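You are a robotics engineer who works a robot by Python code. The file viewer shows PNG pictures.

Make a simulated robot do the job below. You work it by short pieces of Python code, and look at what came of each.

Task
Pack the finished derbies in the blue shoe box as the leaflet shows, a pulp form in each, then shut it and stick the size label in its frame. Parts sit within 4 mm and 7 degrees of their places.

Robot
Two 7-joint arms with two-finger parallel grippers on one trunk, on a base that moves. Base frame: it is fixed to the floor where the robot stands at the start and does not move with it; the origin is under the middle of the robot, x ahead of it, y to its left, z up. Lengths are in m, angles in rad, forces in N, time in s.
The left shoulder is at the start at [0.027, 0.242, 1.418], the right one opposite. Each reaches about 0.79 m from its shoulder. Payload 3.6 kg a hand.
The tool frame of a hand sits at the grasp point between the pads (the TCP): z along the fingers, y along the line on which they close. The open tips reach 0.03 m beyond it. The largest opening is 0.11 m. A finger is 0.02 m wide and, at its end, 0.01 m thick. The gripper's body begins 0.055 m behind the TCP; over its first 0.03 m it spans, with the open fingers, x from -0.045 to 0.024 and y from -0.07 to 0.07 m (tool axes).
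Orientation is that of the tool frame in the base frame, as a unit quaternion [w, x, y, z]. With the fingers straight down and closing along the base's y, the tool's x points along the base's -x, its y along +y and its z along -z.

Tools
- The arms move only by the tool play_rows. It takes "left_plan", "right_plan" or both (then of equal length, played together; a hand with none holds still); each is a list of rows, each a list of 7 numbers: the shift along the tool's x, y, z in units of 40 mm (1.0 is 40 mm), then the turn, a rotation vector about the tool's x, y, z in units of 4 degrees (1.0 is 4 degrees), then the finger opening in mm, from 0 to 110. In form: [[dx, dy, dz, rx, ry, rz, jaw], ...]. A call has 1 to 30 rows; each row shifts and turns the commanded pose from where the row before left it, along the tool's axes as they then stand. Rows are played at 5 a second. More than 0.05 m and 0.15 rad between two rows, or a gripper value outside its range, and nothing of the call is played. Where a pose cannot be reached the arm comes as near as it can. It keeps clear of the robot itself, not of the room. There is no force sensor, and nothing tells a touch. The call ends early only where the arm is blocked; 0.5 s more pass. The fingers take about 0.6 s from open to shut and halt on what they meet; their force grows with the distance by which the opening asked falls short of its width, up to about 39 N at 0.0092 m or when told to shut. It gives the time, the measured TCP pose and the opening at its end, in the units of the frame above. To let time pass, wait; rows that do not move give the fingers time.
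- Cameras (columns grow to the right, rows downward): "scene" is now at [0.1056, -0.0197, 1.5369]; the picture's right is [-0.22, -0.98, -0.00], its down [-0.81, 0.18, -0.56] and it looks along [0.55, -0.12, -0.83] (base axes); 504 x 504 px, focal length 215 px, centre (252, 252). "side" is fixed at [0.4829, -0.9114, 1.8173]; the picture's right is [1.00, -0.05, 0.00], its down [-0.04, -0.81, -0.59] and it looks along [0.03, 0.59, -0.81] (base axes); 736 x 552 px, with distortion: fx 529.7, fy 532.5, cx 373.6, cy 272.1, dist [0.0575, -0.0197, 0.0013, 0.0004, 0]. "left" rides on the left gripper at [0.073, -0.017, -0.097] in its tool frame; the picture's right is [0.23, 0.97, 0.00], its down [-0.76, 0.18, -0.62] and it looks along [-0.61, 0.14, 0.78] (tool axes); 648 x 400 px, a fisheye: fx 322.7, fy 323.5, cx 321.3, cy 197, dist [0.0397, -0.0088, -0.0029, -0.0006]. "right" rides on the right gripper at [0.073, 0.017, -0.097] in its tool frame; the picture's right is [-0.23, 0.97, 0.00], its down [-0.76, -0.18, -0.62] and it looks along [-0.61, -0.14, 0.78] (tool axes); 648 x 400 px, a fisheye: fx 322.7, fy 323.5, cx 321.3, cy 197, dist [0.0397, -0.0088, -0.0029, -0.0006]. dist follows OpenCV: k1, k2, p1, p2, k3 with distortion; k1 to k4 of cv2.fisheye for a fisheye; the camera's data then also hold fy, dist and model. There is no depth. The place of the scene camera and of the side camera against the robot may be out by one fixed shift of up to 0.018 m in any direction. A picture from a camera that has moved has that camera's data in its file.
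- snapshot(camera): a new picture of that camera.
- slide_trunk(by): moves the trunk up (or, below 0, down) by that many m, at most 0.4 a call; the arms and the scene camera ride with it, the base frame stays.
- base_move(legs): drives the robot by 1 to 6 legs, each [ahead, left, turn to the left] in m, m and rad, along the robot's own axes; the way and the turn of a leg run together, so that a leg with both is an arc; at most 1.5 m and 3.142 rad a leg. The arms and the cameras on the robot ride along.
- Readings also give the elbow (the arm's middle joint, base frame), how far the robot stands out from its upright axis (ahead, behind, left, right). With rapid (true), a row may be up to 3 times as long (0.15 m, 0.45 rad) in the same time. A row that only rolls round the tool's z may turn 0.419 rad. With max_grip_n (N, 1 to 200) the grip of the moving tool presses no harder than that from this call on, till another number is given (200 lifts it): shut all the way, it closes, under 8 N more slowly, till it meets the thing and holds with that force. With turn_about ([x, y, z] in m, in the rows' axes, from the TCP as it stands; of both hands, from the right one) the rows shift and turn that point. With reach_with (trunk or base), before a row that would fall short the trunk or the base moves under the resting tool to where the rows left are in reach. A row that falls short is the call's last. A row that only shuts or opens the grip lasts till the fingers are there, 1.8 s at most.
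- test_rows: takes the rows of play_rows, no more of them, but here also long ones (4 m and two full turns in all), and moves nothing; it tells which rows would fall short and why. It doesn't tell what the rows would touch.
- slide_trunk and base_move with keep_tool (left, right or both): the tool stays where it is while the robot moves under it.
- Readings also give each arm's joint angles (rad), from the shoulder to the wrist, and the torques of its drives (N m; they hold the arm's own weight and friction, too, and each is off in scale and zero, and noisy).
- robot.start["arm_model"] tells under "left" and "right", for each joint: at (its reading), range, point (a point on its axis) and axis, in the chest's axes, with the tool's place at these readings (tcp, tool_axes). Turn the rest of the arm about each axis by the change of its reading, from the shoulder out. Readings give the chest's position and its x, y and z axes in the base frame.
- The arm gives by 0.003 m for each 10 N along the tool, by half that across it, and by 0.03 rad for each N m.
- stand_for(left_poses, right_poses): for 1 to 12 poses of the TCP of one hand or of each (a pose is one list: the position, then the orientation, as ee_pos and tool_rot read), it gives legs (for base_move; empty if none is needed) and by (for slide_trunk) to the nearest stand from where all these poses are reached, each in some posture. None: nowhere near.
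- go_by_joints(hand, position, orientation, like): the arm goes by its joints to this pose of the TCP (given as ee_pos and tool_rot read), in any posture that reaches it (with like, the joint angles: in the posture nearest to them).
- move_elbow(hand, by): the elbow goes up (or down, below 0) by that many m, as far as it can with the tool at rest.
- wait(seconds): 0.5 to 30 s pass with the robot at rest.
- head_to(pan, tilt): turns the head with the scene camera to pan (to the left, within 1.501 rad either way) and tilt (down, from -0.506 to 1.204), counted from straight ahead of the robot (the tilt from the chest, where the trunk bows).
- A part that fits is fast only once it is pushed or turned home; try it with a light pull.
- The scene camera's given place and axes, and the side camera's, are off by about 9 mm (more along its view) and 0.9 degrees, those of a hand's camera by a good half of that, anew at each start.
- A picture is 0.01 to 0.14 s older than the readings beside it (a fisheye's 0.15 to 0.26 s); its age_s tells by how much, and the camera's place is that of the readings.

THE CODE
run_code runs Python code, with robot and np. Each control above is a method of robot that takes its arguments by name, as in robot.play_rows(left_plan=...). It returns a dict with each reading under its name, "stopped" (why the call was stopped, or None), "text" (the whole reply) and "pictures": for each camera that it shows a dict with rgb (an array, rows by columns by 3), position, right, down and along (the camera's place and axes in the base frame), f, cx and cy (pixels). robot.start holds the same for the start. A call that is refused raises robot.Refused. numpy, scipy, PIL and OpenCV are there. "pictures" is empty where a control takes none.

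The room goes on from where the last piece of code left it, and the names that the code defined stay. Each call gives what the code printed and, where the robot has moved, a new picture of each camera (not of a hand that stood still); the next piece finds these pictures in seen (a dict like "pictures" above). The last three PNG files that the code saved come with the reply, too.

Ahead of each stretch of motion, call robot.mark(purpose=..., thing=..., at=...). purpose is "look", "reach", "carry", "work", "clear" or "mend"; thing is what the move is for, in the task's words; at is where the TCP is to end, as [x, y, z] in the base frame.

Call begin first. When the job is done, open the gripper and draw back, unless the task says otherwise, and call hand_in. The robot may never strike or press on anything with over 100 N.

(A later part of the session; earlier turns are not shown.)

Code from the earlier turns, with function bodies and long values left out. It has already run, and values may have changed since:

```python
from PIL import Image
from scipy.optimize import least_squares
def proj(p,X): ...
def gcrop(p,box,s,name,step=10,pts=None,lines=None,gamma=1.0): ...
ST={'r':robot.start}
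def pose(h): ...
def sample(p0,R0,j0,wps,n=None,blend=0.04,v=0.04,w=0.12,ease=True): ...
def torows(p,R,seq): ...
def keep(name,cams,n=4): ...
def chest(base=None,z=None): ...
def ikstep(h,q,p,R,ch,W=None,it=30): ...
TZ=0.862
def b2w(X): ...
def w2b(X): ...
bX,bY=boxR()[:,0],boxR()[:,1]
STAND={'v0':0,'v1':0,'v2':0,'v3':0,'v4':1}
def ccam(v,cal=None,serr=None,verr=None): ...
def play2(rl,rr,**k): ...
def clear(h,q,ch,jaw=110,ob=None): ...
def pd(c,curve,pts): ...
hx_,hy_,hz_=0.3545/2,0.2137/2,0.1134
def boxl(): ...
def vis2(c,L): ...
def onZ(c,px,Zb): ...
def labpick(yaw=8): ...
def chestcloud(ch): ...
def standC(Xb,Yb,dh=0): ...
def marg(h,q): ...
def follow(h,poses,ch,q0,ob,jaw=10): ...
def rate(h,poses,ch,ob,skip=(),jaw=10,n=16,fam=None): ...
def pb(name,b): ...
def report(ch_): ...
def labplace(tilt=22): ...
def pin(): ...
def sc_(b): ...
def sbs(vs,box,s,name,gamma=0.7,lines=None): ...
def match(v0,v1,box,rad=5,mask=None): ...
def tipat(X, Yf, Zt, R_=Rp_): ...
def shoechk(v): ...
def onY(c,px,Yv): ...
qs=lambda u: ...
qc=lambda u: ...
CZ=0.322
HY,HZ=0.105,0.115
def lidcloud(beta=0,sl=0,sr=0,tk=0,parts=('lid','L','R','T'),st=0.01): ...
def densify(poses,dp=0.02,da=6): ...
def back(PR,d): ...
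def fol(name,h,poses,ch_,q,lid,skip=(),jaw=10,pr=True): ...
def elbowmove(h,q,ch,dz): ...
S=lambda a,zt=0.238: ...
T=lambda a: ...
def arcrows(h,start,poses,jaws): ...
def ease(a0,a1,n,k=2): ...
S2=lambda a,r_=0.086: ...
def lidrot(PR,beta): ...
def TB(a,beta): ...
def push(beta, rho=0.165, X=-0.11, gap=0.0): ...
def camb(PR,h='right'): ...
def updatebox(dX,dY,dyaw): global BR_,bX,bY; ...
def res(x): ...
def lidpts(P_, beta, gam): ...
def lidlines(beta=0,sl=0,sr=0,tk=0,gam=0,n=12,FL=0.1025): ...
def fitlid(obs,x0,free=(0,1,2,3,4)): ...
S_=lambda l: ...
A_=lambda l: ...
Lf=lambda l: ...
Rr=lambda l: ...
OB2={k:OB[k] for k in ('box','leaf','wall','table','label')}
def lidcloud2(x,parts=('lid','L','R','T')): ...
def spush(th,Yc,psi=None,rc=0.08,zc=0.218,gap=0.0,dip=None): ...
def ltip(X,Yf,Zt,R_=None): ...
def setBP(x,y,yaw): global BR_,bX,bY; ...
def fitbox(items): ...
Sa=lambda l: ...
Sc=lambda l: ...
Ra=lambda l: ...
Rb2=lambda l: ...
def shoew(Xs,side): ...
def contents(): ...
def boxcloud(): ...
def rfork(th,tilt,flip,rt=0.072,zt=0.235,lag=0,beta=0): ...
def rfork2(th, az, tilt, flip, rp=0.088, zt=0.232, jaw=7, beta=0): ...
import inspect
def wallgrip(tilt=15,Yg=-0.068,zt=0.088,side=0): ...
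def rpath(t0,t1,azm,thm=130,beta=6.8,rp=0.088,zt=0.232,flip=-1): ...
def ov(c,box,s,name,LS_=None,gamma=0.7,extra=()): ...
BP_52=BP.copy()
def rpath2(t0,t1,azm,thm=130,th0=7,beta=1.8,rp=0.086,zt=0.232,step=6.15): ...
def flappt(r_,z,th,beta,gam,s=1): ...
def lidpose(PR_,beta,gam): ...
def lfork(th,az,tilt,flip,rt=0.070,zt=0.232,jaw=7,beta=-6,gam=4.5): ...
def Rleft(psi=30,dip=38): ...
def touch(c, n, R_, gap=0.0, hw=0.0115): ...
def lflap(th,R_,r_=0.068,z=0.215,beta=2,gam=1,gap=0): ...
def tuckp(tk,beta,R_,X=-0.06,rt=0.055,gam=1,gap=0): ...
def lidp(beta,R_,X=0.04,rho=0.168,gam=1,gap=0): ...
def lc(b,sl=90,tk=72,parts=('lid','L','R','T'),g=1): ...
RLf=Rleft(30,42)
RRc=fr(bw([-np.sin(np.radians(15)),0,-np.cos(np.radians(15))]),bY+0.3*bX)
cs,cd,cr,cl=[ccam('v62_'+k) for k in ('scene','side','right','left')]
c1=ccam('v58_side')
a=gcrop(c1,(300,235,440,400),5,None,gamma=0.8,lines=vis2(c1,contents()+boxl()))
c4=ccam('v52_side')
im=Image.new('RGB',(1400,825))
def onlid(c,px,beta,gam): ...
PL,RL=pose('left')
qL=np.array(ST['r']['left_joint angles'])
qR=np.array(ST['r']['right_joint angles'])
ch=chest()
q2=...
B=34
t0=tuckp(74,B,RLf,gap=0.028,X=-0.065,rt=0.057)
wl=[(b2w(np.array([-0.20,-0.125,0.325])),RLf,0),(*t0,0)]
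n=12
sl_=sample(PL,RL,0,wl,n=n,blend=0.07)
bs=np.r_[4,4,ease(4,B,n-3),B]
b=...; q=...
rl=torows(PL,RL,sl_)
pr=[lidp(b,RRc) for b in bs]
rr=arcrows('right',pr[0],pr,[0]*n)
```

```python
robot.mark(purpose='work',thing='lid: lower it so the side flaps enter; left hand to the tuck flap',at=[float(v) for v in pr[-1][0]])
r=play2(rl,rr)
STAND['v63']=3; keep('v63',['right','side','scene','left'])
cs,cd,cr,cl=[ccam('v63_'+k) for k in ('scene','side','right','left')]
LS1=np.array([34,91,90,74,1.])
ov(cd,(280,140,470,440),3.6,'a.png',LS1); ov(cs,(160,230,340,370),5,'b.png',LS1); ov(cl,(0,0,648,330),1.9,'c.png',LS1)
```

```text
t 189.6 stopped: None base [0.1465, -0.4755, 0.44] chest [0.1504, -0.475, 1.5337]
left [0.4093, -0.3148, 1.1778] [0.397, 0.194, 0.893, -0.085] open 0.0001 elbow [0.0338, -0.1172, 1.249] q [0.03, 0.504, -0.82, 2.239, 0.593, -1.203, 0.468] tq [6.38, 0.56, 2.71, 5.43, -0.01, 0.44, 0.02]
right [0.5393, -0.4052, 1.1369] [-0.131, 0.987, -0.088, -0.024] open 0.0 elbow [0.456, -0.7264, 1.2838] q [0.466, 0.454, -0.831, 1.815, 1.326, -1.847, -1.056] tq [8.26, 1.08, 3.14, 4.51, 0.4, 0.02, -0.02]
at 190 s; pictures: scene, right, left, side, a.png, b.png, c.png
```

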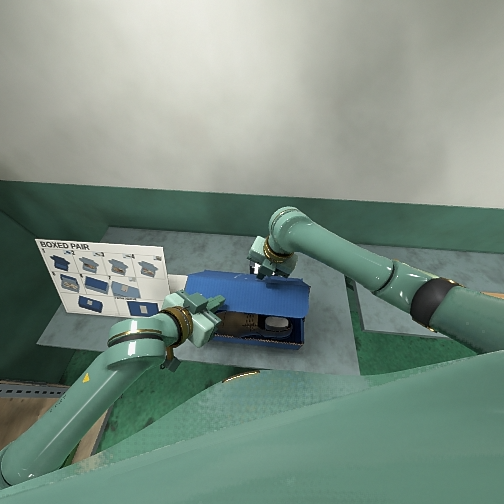

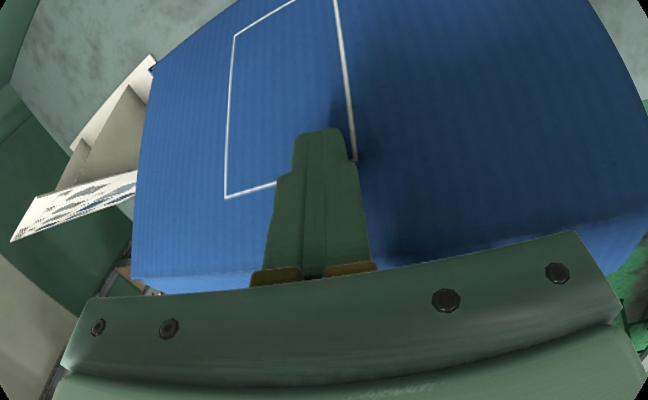

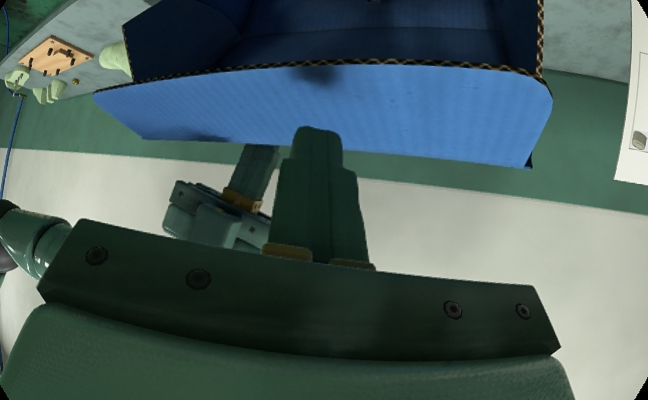

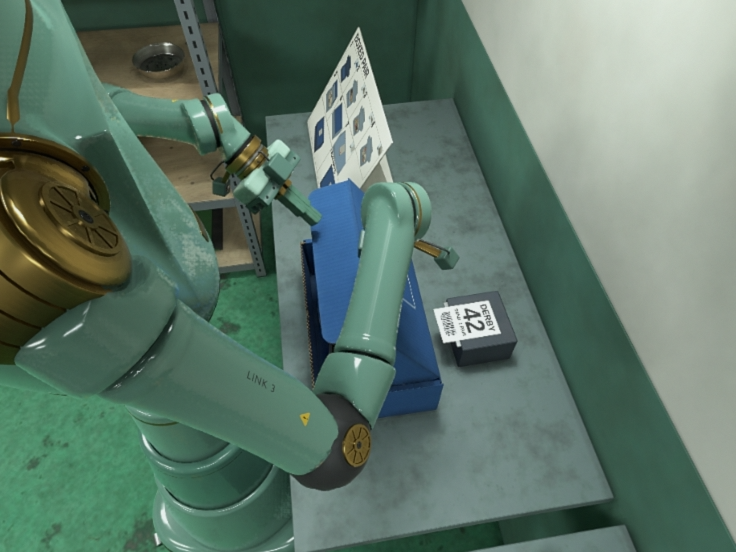

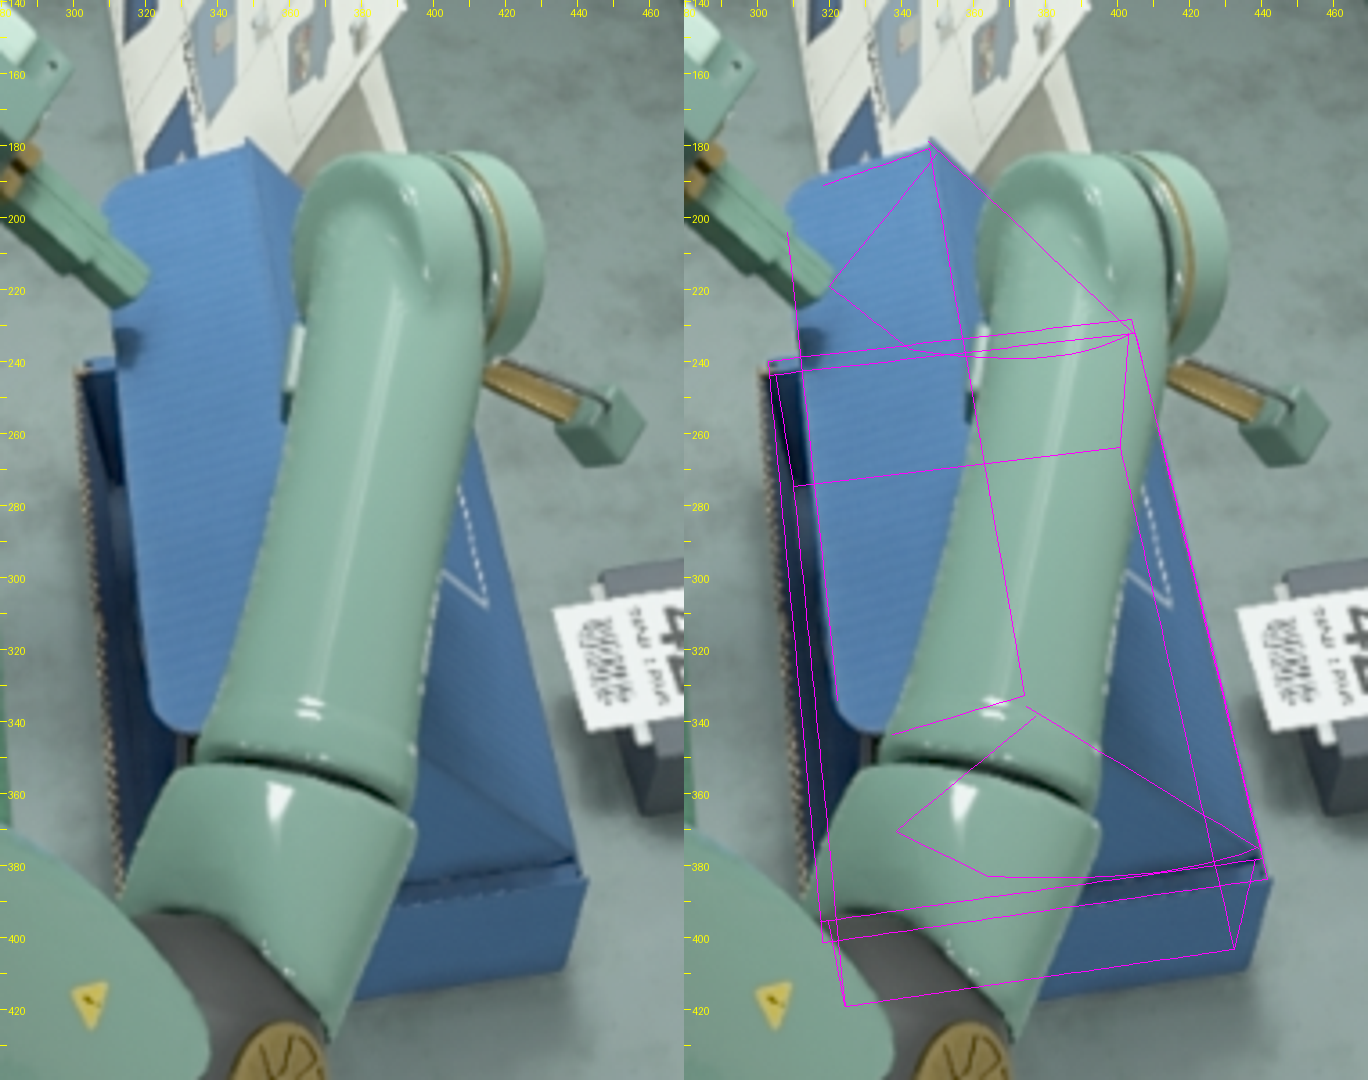

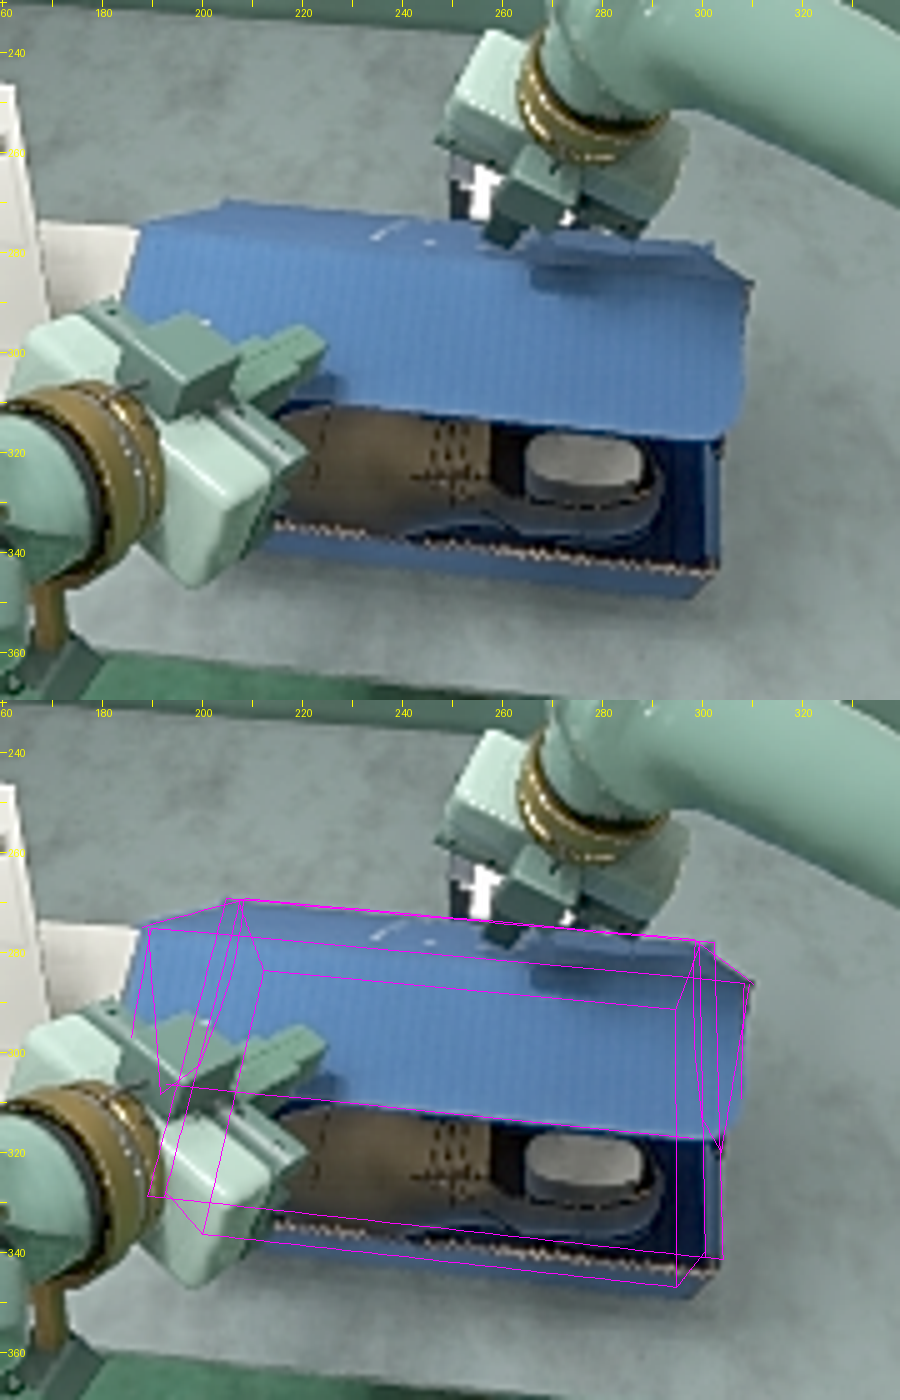

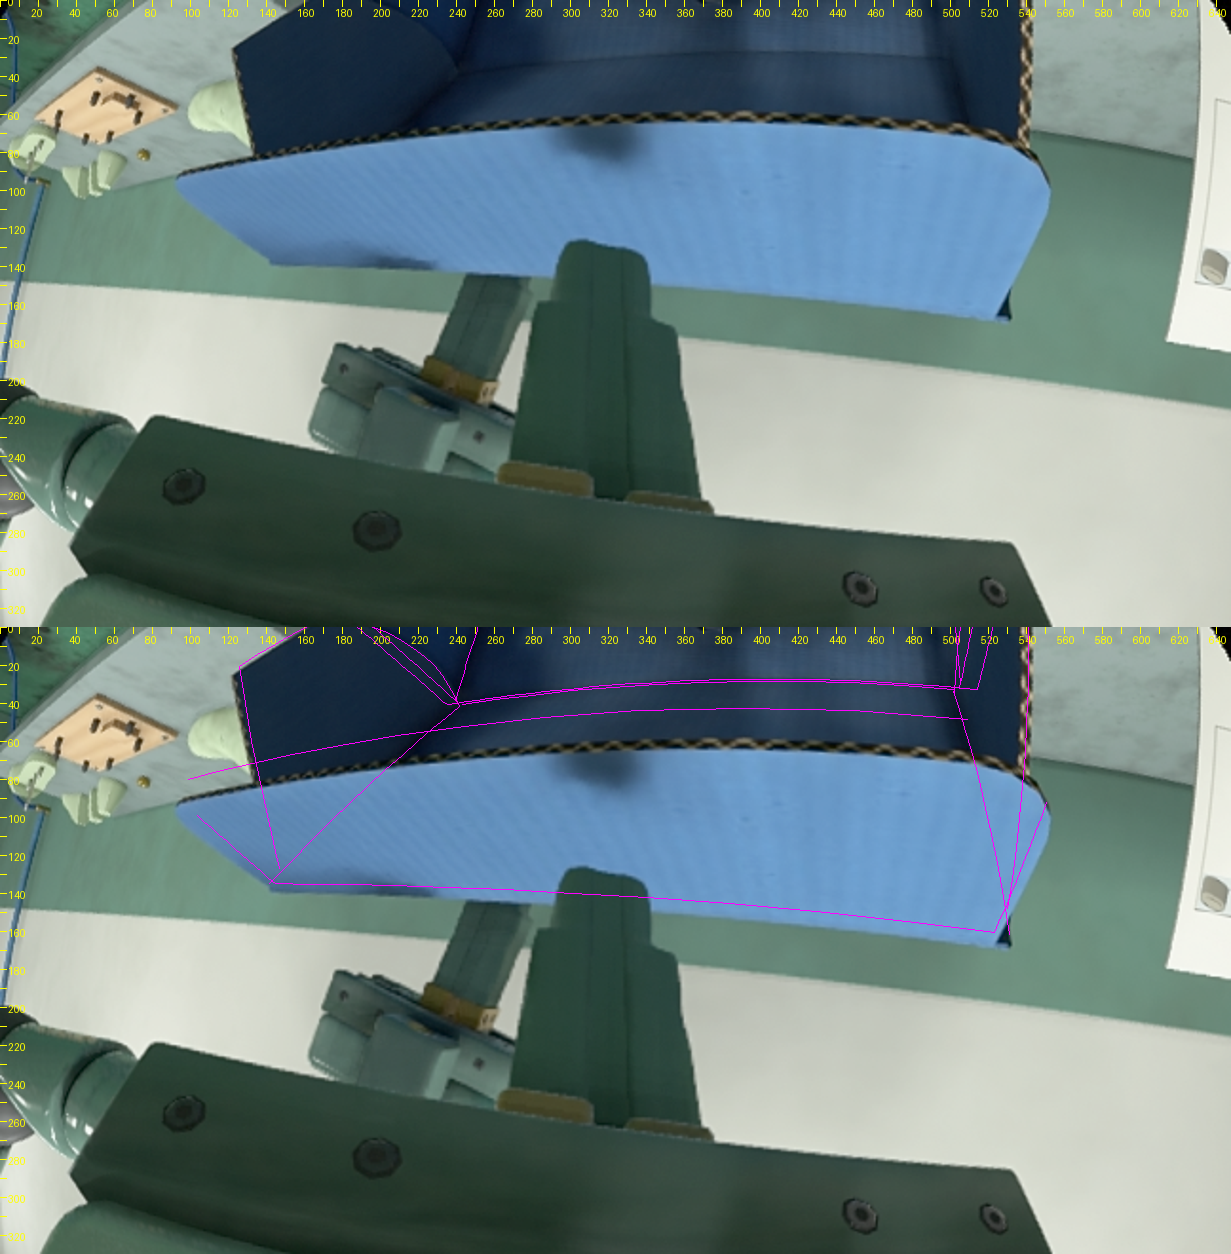

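```python
LS63=fitlid([(cl,'Ttop',[(200,70.5),(300,62.5),(400,61),(480,65)],0.4),(cl,('Rtip',0),(123,26),0.4),(cl,'H',[(300,32),(400,27.5)],0.5),(cl,'Tcr',[(200,138),(400,150),(500,161)],0.2),(cd,'Ttop',[(312.5,245),(317,295),(321,330)],1),(cd,('Tcr',0),(348,180.5),0.7),(cs,'Ttop',[(230,310.5),(295,317)],1),(cl,'Ltop',[(539,10),(538,60)],0.4)],[34,91,90,72,1])
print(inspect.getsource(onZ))
for px in [(230,335.6),(295,343.3)]: print('front wall top (scene)',np.round(w2b(onZ(cs,px,TZ+hz_)),4))
for px in [(302.6,260),(306,310),(311,370)]: print('front wall top (side)',np.round(w2b(onZ(cd,px,TZ+hz_)),4))
def tuck_for(beta,Ytip,gam):
    return least_squares(lambda x:w2b(lidlines(beta,90,90,x[0],gam)['Ttop'][5])[1]-Ytip,[100.]).x[0]
for g in (0,4):
    for b in (64,68,72): 
        tk=tuck_for(b,-0.099,g); print(g,b,round(tk,1),np.round(w2b(lidlines(b,90,90,tk,g)['Ttop'][5]),4))
```

```text
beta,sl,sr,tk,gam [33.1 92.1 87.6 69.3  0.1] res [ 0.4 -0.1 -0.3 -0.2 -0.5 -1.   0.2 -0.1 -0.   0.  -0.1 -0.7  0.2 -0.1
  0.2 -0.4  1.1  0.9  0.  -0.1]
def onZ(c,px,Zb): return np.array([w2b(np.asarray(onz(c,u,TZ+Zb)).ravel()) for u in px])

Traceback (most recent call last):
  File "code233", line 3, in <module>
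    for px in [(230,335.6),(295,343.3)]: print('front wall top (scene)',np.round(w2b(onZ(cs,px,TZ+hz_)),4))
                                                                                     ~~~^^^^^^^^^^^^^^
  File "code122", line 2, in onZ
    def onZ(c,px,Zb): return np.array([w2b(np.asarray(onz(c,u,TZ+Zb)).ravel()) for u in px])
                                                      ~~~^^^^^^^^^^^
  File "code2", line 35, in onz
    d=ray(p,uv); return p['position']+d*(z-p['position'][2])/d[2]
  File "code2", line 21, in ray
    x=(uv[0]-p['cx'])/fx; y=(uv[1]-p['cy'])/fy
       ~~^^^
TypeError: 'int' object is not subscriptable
at 190 s; pictures: none, as the robot has not moved
```

```python
print('front wall top (scene)',np.round(onZ(cs,[(230,335.6),(295,343.3)],hz_),4))
print('front wall top (side)',np.round(onZ(cd,[(302.6,260),(306,310),(311,370)],hz_),4))
def tuck_for(beta,Ytip,gam):
    return least_squares(lambda x:w2b(lidlines(beta,90,90,x[0],gam)['Ttop'][5])[1]-Ytip,[100.]).x[0]
for g in (0,4):
    for b in (64,68,72): 
        tk=tuck_for(b,-0.099,g); print(g,b,round(tk,1),np.round(w2b(lidlines(b,90,90,tk,g)['Ttop'][5]),4))
PL,RL=pose('left'); PR,RR=pose('right'); qL=np.array(ST['r']['left_joint angles'])
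seq=[(34,69,0.02),(35,69,0.006),(38,73,0),(42,79,0),(46,85,0),(50,90,0),(54,95,0),(58,98.5,0),(61,100.5,0),(63,101.5,0),(64,102,0)]
pl=[tuckp(tk,b,RLf,X=-0.065,rt=0.058,gam=np.interp(tk,[69,90],[0,3]),gap=g) for b,tk,g in seq]
pr2=[lidp(b,RRc,gam=np.interp(tk,[69,90],[1,2.5])) for b,tk,g in seq]
q=qL
for (b,tk,g),(P_,R_) in zip(seq,pl):
    q,e=ikstep('left',q,P_,R_,ch); W=clear('left',q,ch,3,{**OB2,'lid':lc(b,tk=tk,g=3),'chest':chestcloud(ch)}); W.pop('upper-chest'); W.pop('fing-lid')
    print(b,tk,np.round(w2b(P_+0.03*R_[:,2]),3),sorted([(round(float(v),3),k) for k,v in W.items()])[:2])
rl=arcrows('left',t0,pl,[0]*len(pl)); rr=arcrows('right',pr[-1],pr2,[0]*len(pl))
print(robot.test_rows(left_plan=rl,right_plan=rr)['text'])
```

```text
front wall top (scene) [[-0.0469 -0.1138  0.1134]
 [ 0.1501 -0.1152  0.1134]]
front wall top (side) [[-0.1249 -0.1113  0.1134]
 [-0.0058 -0.1135  0.1134]
 [ 0.1183 -0.114   0.1134]]
0 64 103.0 [-0.0123 -0.099   0.1278]
0 68 103.3 [-0.0123 -0.099   0.1135]
0 72 102.9 [-0.0123 -0.099   0.0993]
4 64 97.2 [-0.0123 -0.099   0.1298]
4 68 97.6 [-0.0123 -0.099   0.1148]
4 72 97.2 [-0.0123 -0.099   0.1001]
34 69 [-0.055 -0.071  0.302] [(0.03, 'wrist-chest'), (0.043, 'fore-chest')]
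35 69 [-0.055 -0.071  0.285] [(0.035, 'wrist-chest'), (0.048, 'fore-chest')]
38 73 [-0.053 -0.076  0.266] [(0.035, 'wrist-chest'), (0.048, 'fore-chest')]
42 79 [-0.053 -0.082  0.247] [(0.038, 'wrist-chest'), (0.051, 'fore-chest')]
46 85 [-0.053 -0.086  0.228] [(0.046, 'wrist-chest'), (0.059, 'fore-chest')]
50 90 [-0.054 -0.091  0.206] [(0.055, 'wrist-chest'), (0.063, 'body-lid')]
54 95 [-0.057 -0.097  0.184] [(0.057, 'body-lid'), (0.063, 'fing-box')]
58 98.5 [-0.058 -0.1    0.166] [(0.045, 'fing-box'), (0.051, 'body-lid')]
61 100.5 [-0.058 -0.101  0.154] [(0.034, 'fing-box'), (0.046, 'body-lid')]
63 101.5 [-0.058 -0.102  0.147] [(0.026, 'fing-box'), (0.043, 'body-lid')]
64 102 [-0.058 -0.102  0.143] [(0.022, 'fing-box'), (0.041, 'body-lid')]
every row is in reach
at 190 s; pictures: scene, side
```

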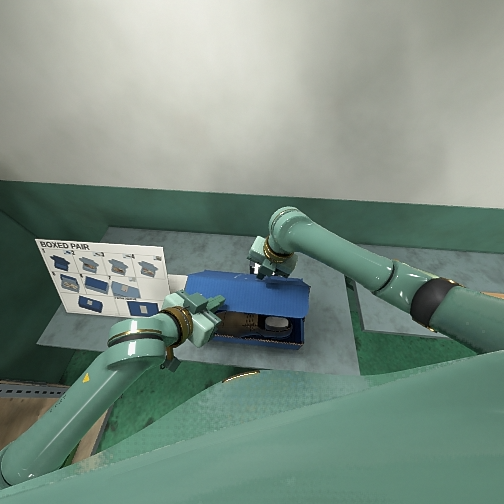

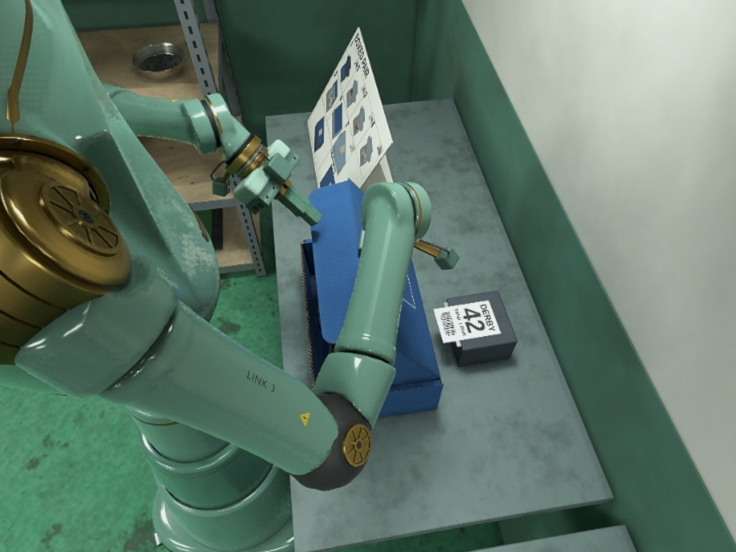

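```python
robot.mark(purpose='work',thing='lid: lower it and turn the tuck flap in behind the front wall',at=[float(v) for v in pl[-1][0]])
r=play2(rl,rr)
STAND['v64']=3; keep('v64',['right','side','scene','left'])
cs,cd,cr,cl=[ccam('v64_'+k) for k in ('scene','side','right','left')]
LS1=np.array([64,91,90,99,3.])
ov(cd,(280,190,470,440),3.8,'a.png',LS1); ov(cs,(160,250,340,370),5,'b.png',LS1); ov(cl,(0,0,648,330),1.9,'c.png',LS1)
```

```text
t 192.2 stopped: None base [0.1465, -0.4755, 0.44] chest [0.1489, -0.4756, 1.5327]
left [0.3771, -0.3131, 1.0152] [0.397, 0.194, 0.893, -0.087] open 0.0001 elbow [0.0053, -0.135, 1.2479] q [-0.082, 0.487, -0.904, 1.744, 0.298, -0.545, 0.234] tq [6.02, 0.41, 3.39, 5.38, -0.17, 0.53, 0.01]
right [0.4829, -0.4124, 1.0711] [-0.131, 0.987, -0.088, -0.025] open 0.0 elbow [0.411, -0.7408, 1.2576] q [0.3, 0.428, -0.894, 1.799, 1.086, -1.669, -1.119] tq [7.74, 0.19, 3.58, 6.19, 0.1, 0.08, 0.01]
at 192 s; pictures: scene, right, left, side, a.png, b.png, c.png
```

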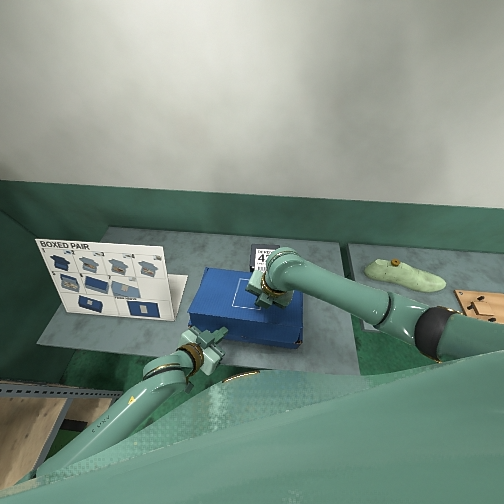

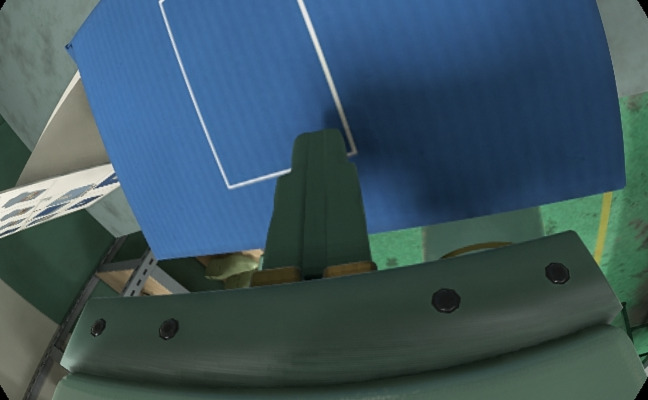

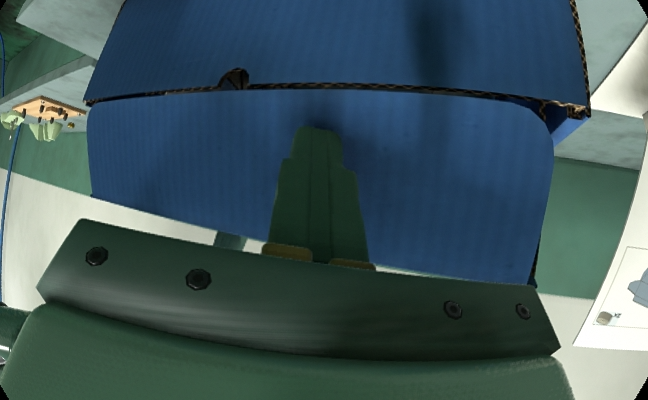

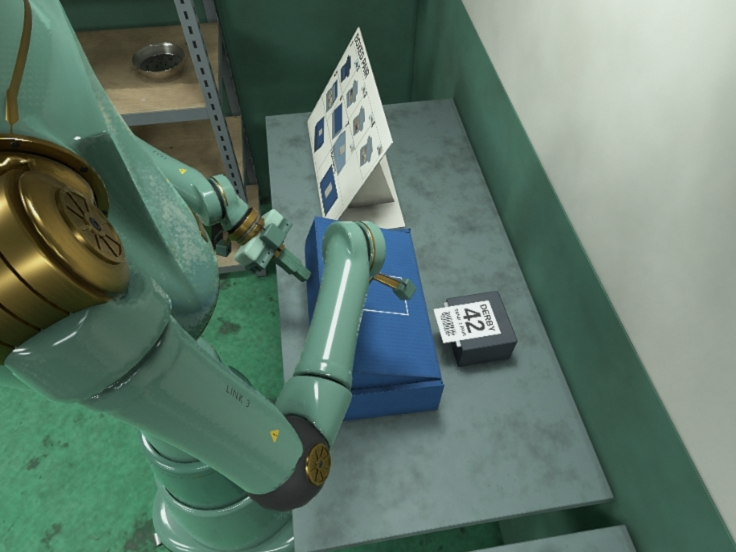

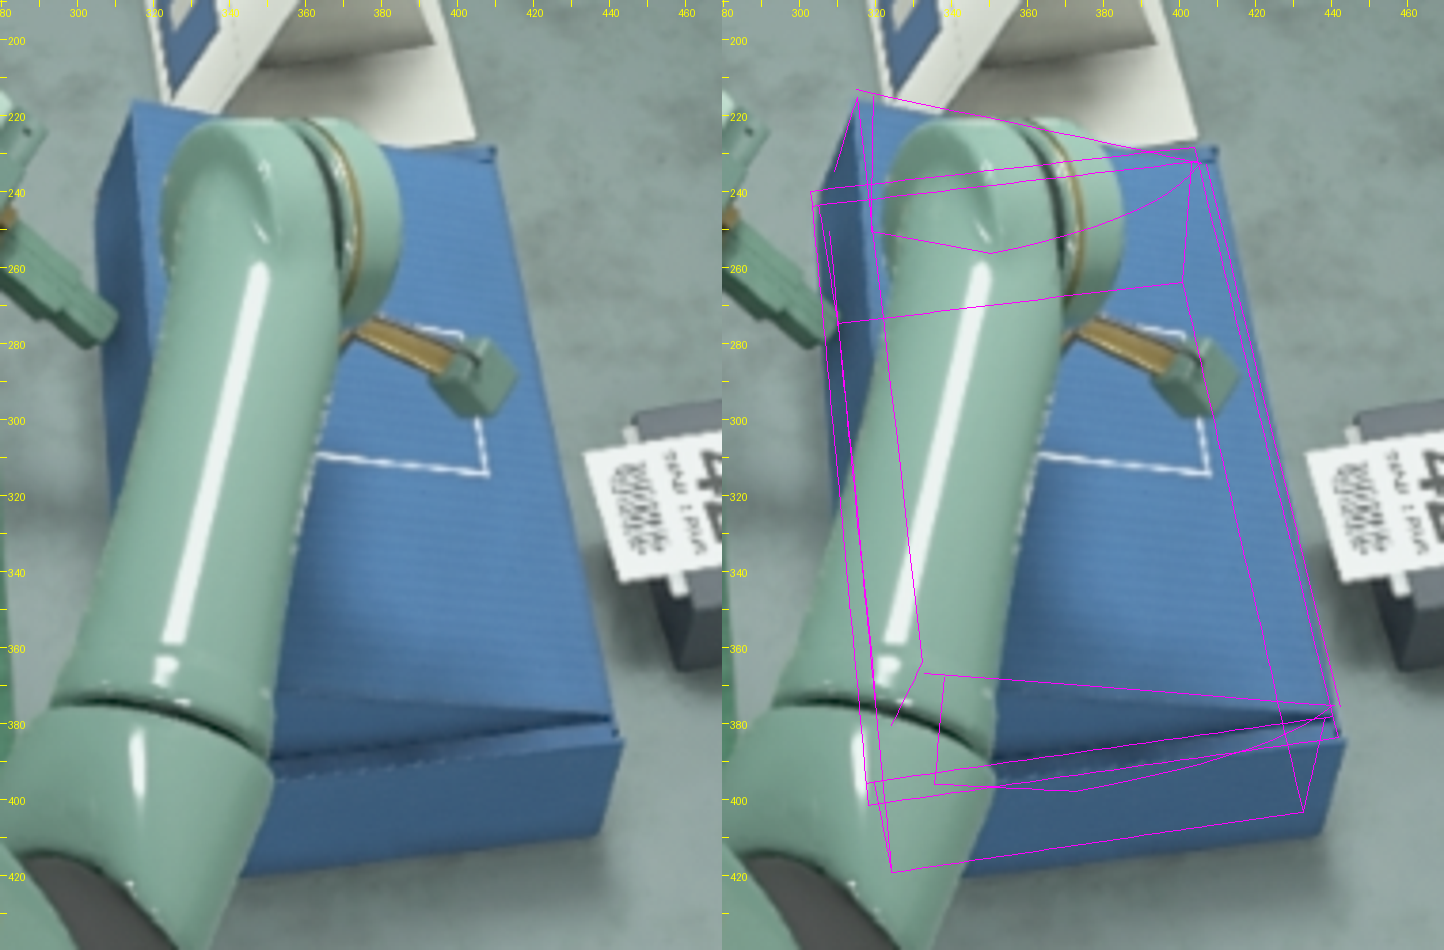

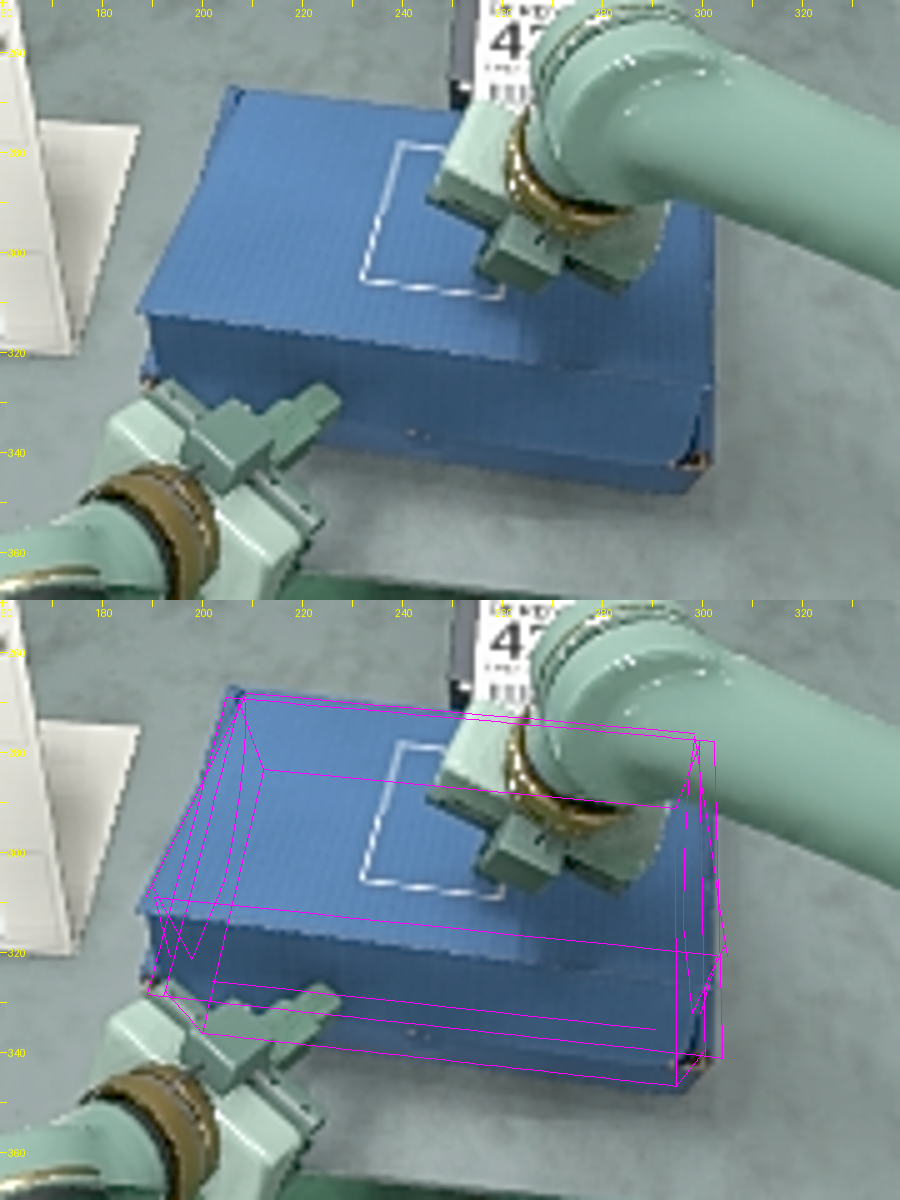

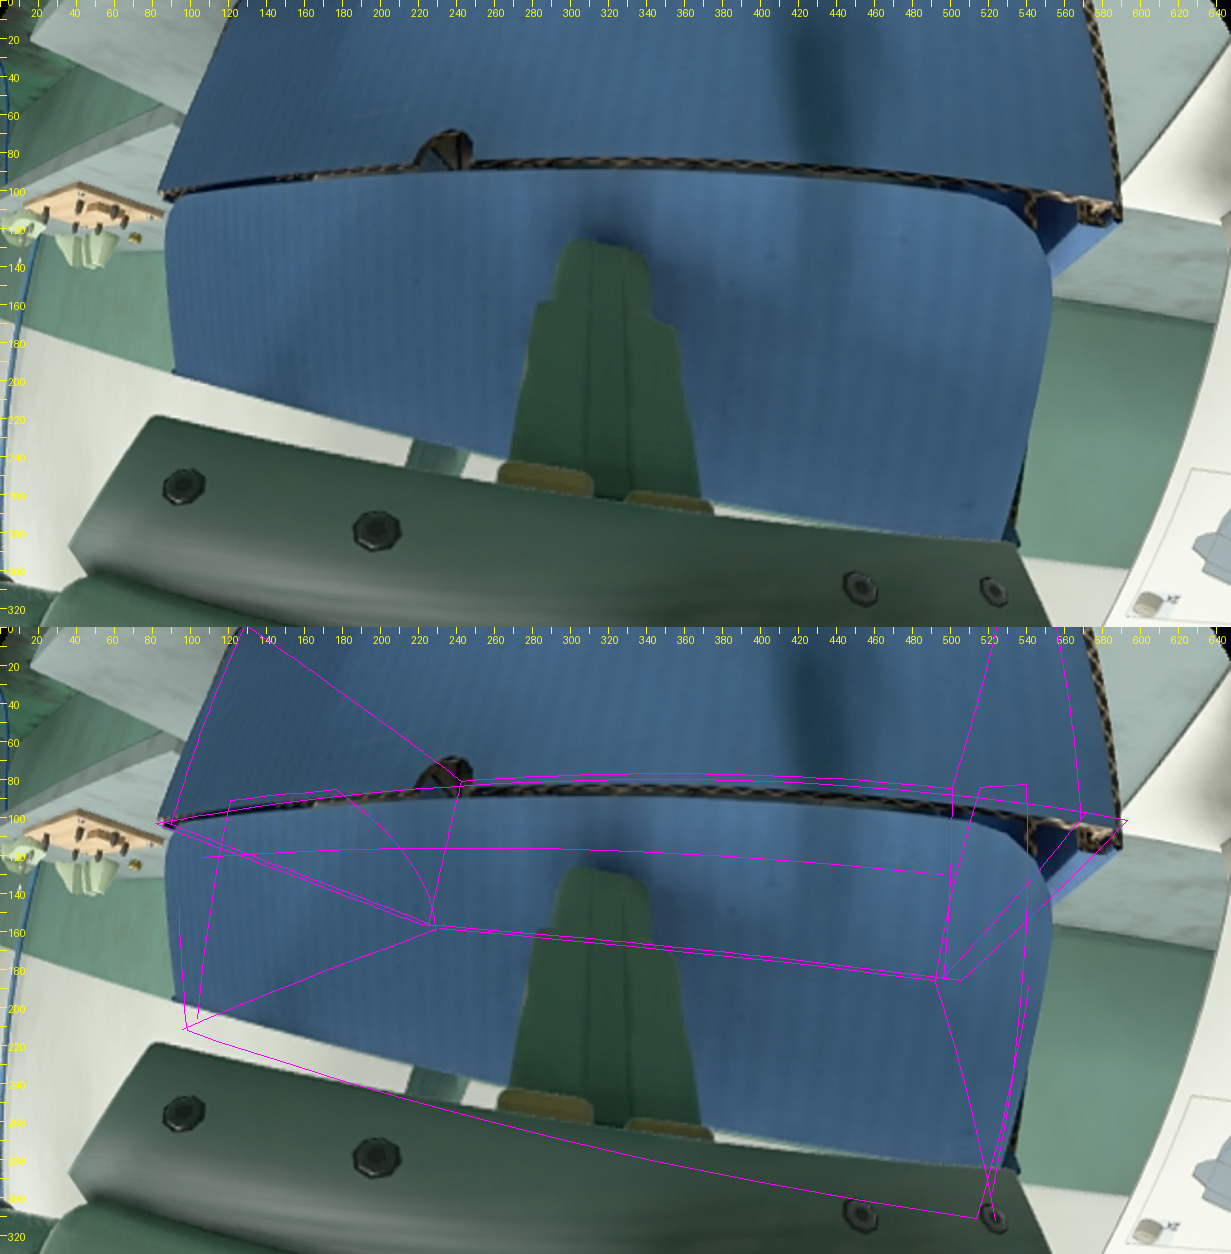

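```python
print('cam',np.round(w2b(cl['position']),4))
gcrop(cl,(70,55,330,135),6,'a.png',gamma=0.6); gcrop(cl,(400,55,610,155),7,'b.png',gamma=0.6); gcrop(cs,(180,300,310,355),11,'c.png',gamma=0.7)
```

```text
cam [-0.1167 -0.2336  0.1775]
at 192 s; pictures: a.png, b.png, c.png
```

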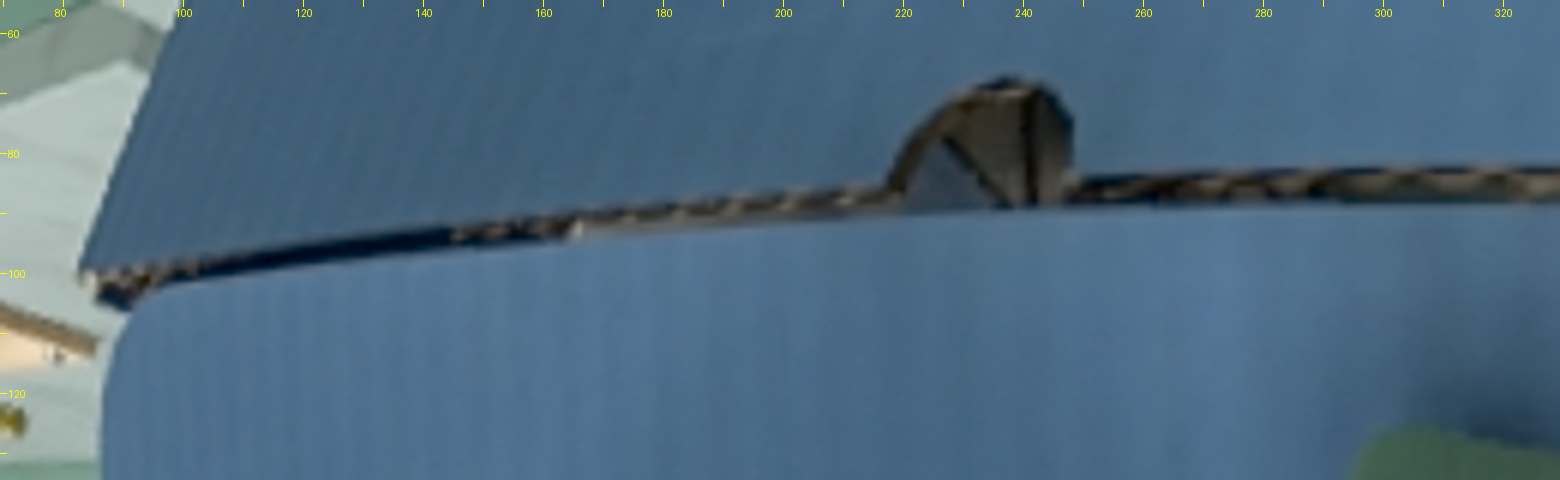

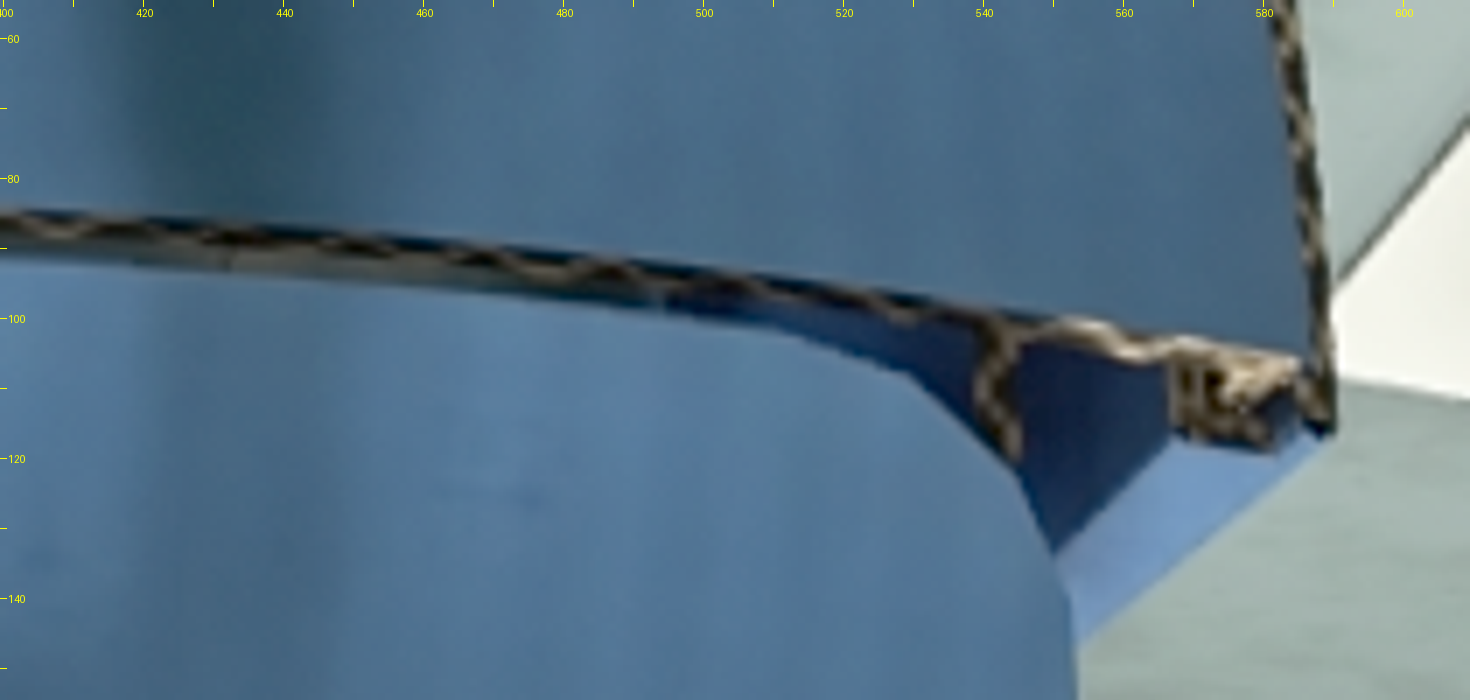

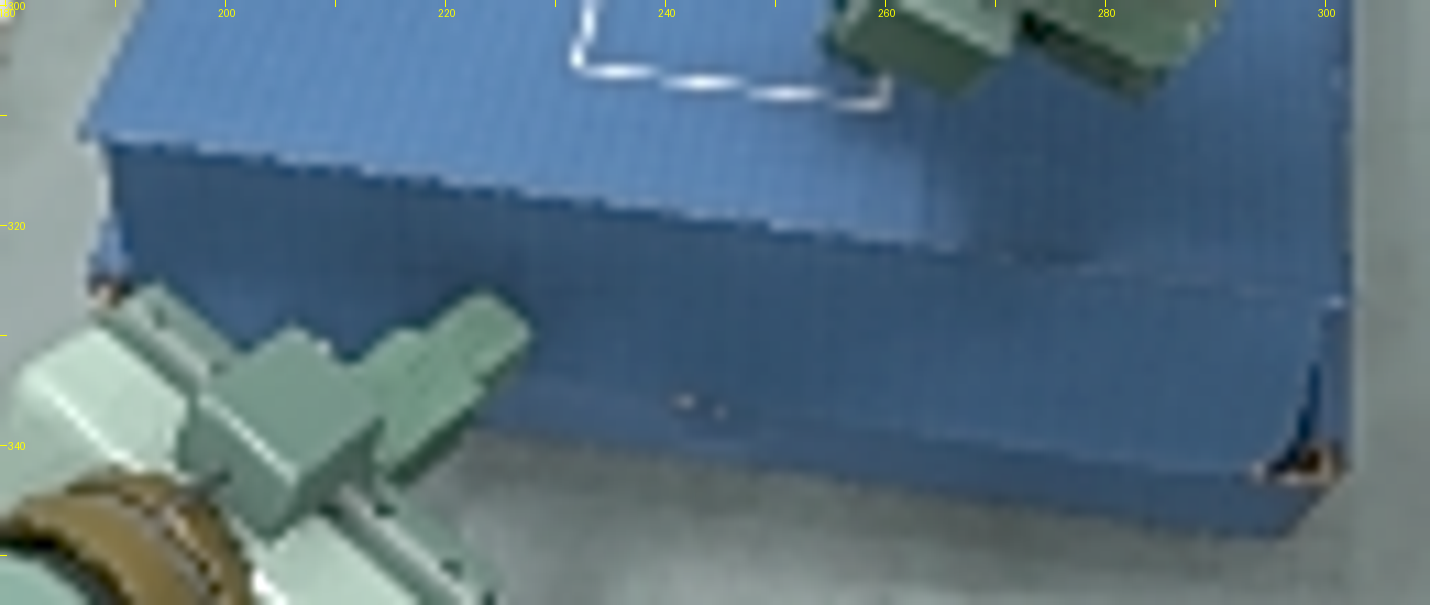

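```python
def fitall(obs,x0,free,pr=True):
    # x: bx,by,yaw(deg),beta,tk,gam,phi(front wall lean)
    x0=np.array(x0,float)
    def geo(x):
        setBP(x[0],x[1],np.radians(x[2])); L=lidlines(x[3],91,90,x[4],x[5]); f=np.radians(x[6])
        t=np.radians(x[4]); n0=np.array([0,np.cos(t),np.sin(t)])*0.0018
        tf=lambda X_,r_:np.array([X_,0.105-r_*np.sin(t),CZ+r_*np.cos(t)])+n0
        ln=lambda a,b:np.array(a)+(np.array(b)-np.array(a))*np.linspace(0,1,25)[:,None]
        L['Tout']=lidpts(ln(tf(-0.158,0.08),tf(0.158,0.08)),x[3],x[5])
        L['Fedge']=lidpts(ln((-0.1648,0.1068,CZ+0.0012),(0.1648,0.1068,CZ+0.0012)),x[3],x[5])
        L['Bedge']=lidpts(ln((-0.1648,0.1068,HZ),(0.1648,0.1068,HZ)),x[3],x[5])
        L['Ledge']=lidpts(ln((-0.1648,0.1068,HZ),(-0.1648,0.1068,CZ)),x[3],x[5]); L['Redge']=lidpts(ln((0.1648,0.1068,HZ),(0.1648,0.1068,CZ)),x[3],x[5])
        yf=-hy_-hz_*np.sin(f)
        L['FW']=b2w(ln((-hx_+0.003,yf,hz_),(hx_-0.003,yf,hz_))); L['FB']=b2w(ln((-hx_,-hy_,0),(hx_,-hy_,0)))
        L['RB']=b2w(ln((hx_,-hy_,0),(hx_,hy_,0))); L['RT']=b2w(ln((hx_,-hy_,hz_),(hx_,hy_,hz_))); L['LT']=b2w(ln((-hx_,-hy_,hz_),(-hx_,hy_,hz_)))
        L['BB']=b2w(ln((-hx_,hy_,0),(hx_,hy_,0))); L['LB']=b2w(ln((-hx_,-hy_,0),(-hx_,hy_,0)))
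        return L
    sc=np.array([.001,.001,.2,1,1,1,1])
    def res(z):
        x=x0.copy(); x[list(free)]=z; L=geo(x); o=[((z-x0[list(free)])/sc[list(free)])*0.02]
        for c,k,px,w in obs:
            px=np.array(px,float).reshape(-1,2)
            if isinstance(k,tuple): o.append(w*(np.asarray(proj(c,L[k[0]][k[1]])).ravel()-px[0]))
            else: o.append(w*pd(c,L[k],px))
        return np.concatenate(o)
    f=least_squares(res,x0[list(free)],x_scale=sc[list(free)]); x=x0.copy(); x[list(free)]=f.x; L=geo(x)
    if pr:
        d=x[:2]-BP_52[:2]
        print('dX,dY vs v52',np.round([d@bX[:2],d@bY[:2]],4),'dyaw',round(x[2]-np.degrees(BP_52[2]),2),'beta,tk,gam,phi',np.round(x[3:],1),'\nres',np.round(f.fun[len(free):],1))
        print('tip outer',np.round(w2b(L['Tout'][12]),4),'wall outer',np.round(w2b(L['FW'][12]),4))
    return x,L
obs=[(cd,('RB',-1),(437,409),0.7),(cd,('RT',-1),(443.3,384.3),0.7),(cd,('LT',-1),(407,228),0.5),(cd,'RB',[(345,420.3)],0.7),(cd,('Fedge',0),(314.5,216),1),(cd,'Bedge',[(415,260),(439,370)],0.7),
 (cs,'Fedge',[(195,313),(240,318.6),(290,325.6)],1),(cs,('RB',0),(296,348.3),0.7),(cs,'FB',[(230,339.6),(270,344.8)],0.7),(cs,'Tout',[(270,340),(290,342.2)],0.7),
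 (cl,'FW',[(180,89),(300,82.3),(420,85.3),(520,96)],0.4),(cl,('LT',0),(590.3,116.3),0.4),(cl,'LT',[(553,146.5)],0.4),(cl,'Tout',[(120,100),(200,90.8),(300,88.3),(400,91),(490,99.5)],0.4),(cl,'Fedge',[(120,204),(240,236.5),(400,268),(520,284)],0.3),
 (cr,'Fedge',[(170,258.5),(400,228),(600,192)],0.3)]
X64,L64=fitall(obs,[*BP_52[:2],np.degrees(BP_52[2]),66,95,3,4],range(7))
gcrop(cd,(280,190,470,440),4.5,'a.png',gamma=0.7,lines=vis2(cd,list(L64.values())))
gcrop(cl,(0,0,648,330),2.2,'b.png',step=20,gamma=0.7,lines=vis2(cl,[L64[k] for k in ('FW','Tout','Fedge','LT','RT','TL','TR')]))
gcrop(cr,(0,0,648,330),2.2,'c.png',step=20,gamma=0.7,lines=vis2(cr,[L64[k] for k in ('Fedge','Ledge','Redge','Bedge','LT')]))
Pn,Rn=pose('right'); print('right tip',np.round(w2b(Pn+0.03*Rn[:,2]),4)); Pn,Rn=pose('left'); print('left tip',np.round(w2b(Pn+0.03*Rn[:,2]),4))
```

```text
dX,dY vs v52 [-0.0015  0.0069] dyaw -1.56 beta,tk,gam,phi [68.1 90.6 -0.1  2.9] 
res [-0.3  0.4 -0.2  0.1  1.2  0.1 -0.2  0.  -0.9  0.6  0.3  1.7  1.3  1.7
  0.4 -0.5  1.   0.7  0.6  0.1 -0.1  0.1  0.2 -0.2  0.3 -1.4 -0.2 -0.7
 -0.2 -0.7 -0.8 -1.2  0.7  0.   0.3  1.1 -0.  -0.9 -1. ]
tip outer [-0.     -0.118   0.1182] wall outer [-0.     -0.1126  0.1134]
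right tip [ 0.0347 -0.035   0.1908]
left tip [-0.0535 -0.1135  0.1438]
at 192 s; pictures: a.png, b.png, c.png
```

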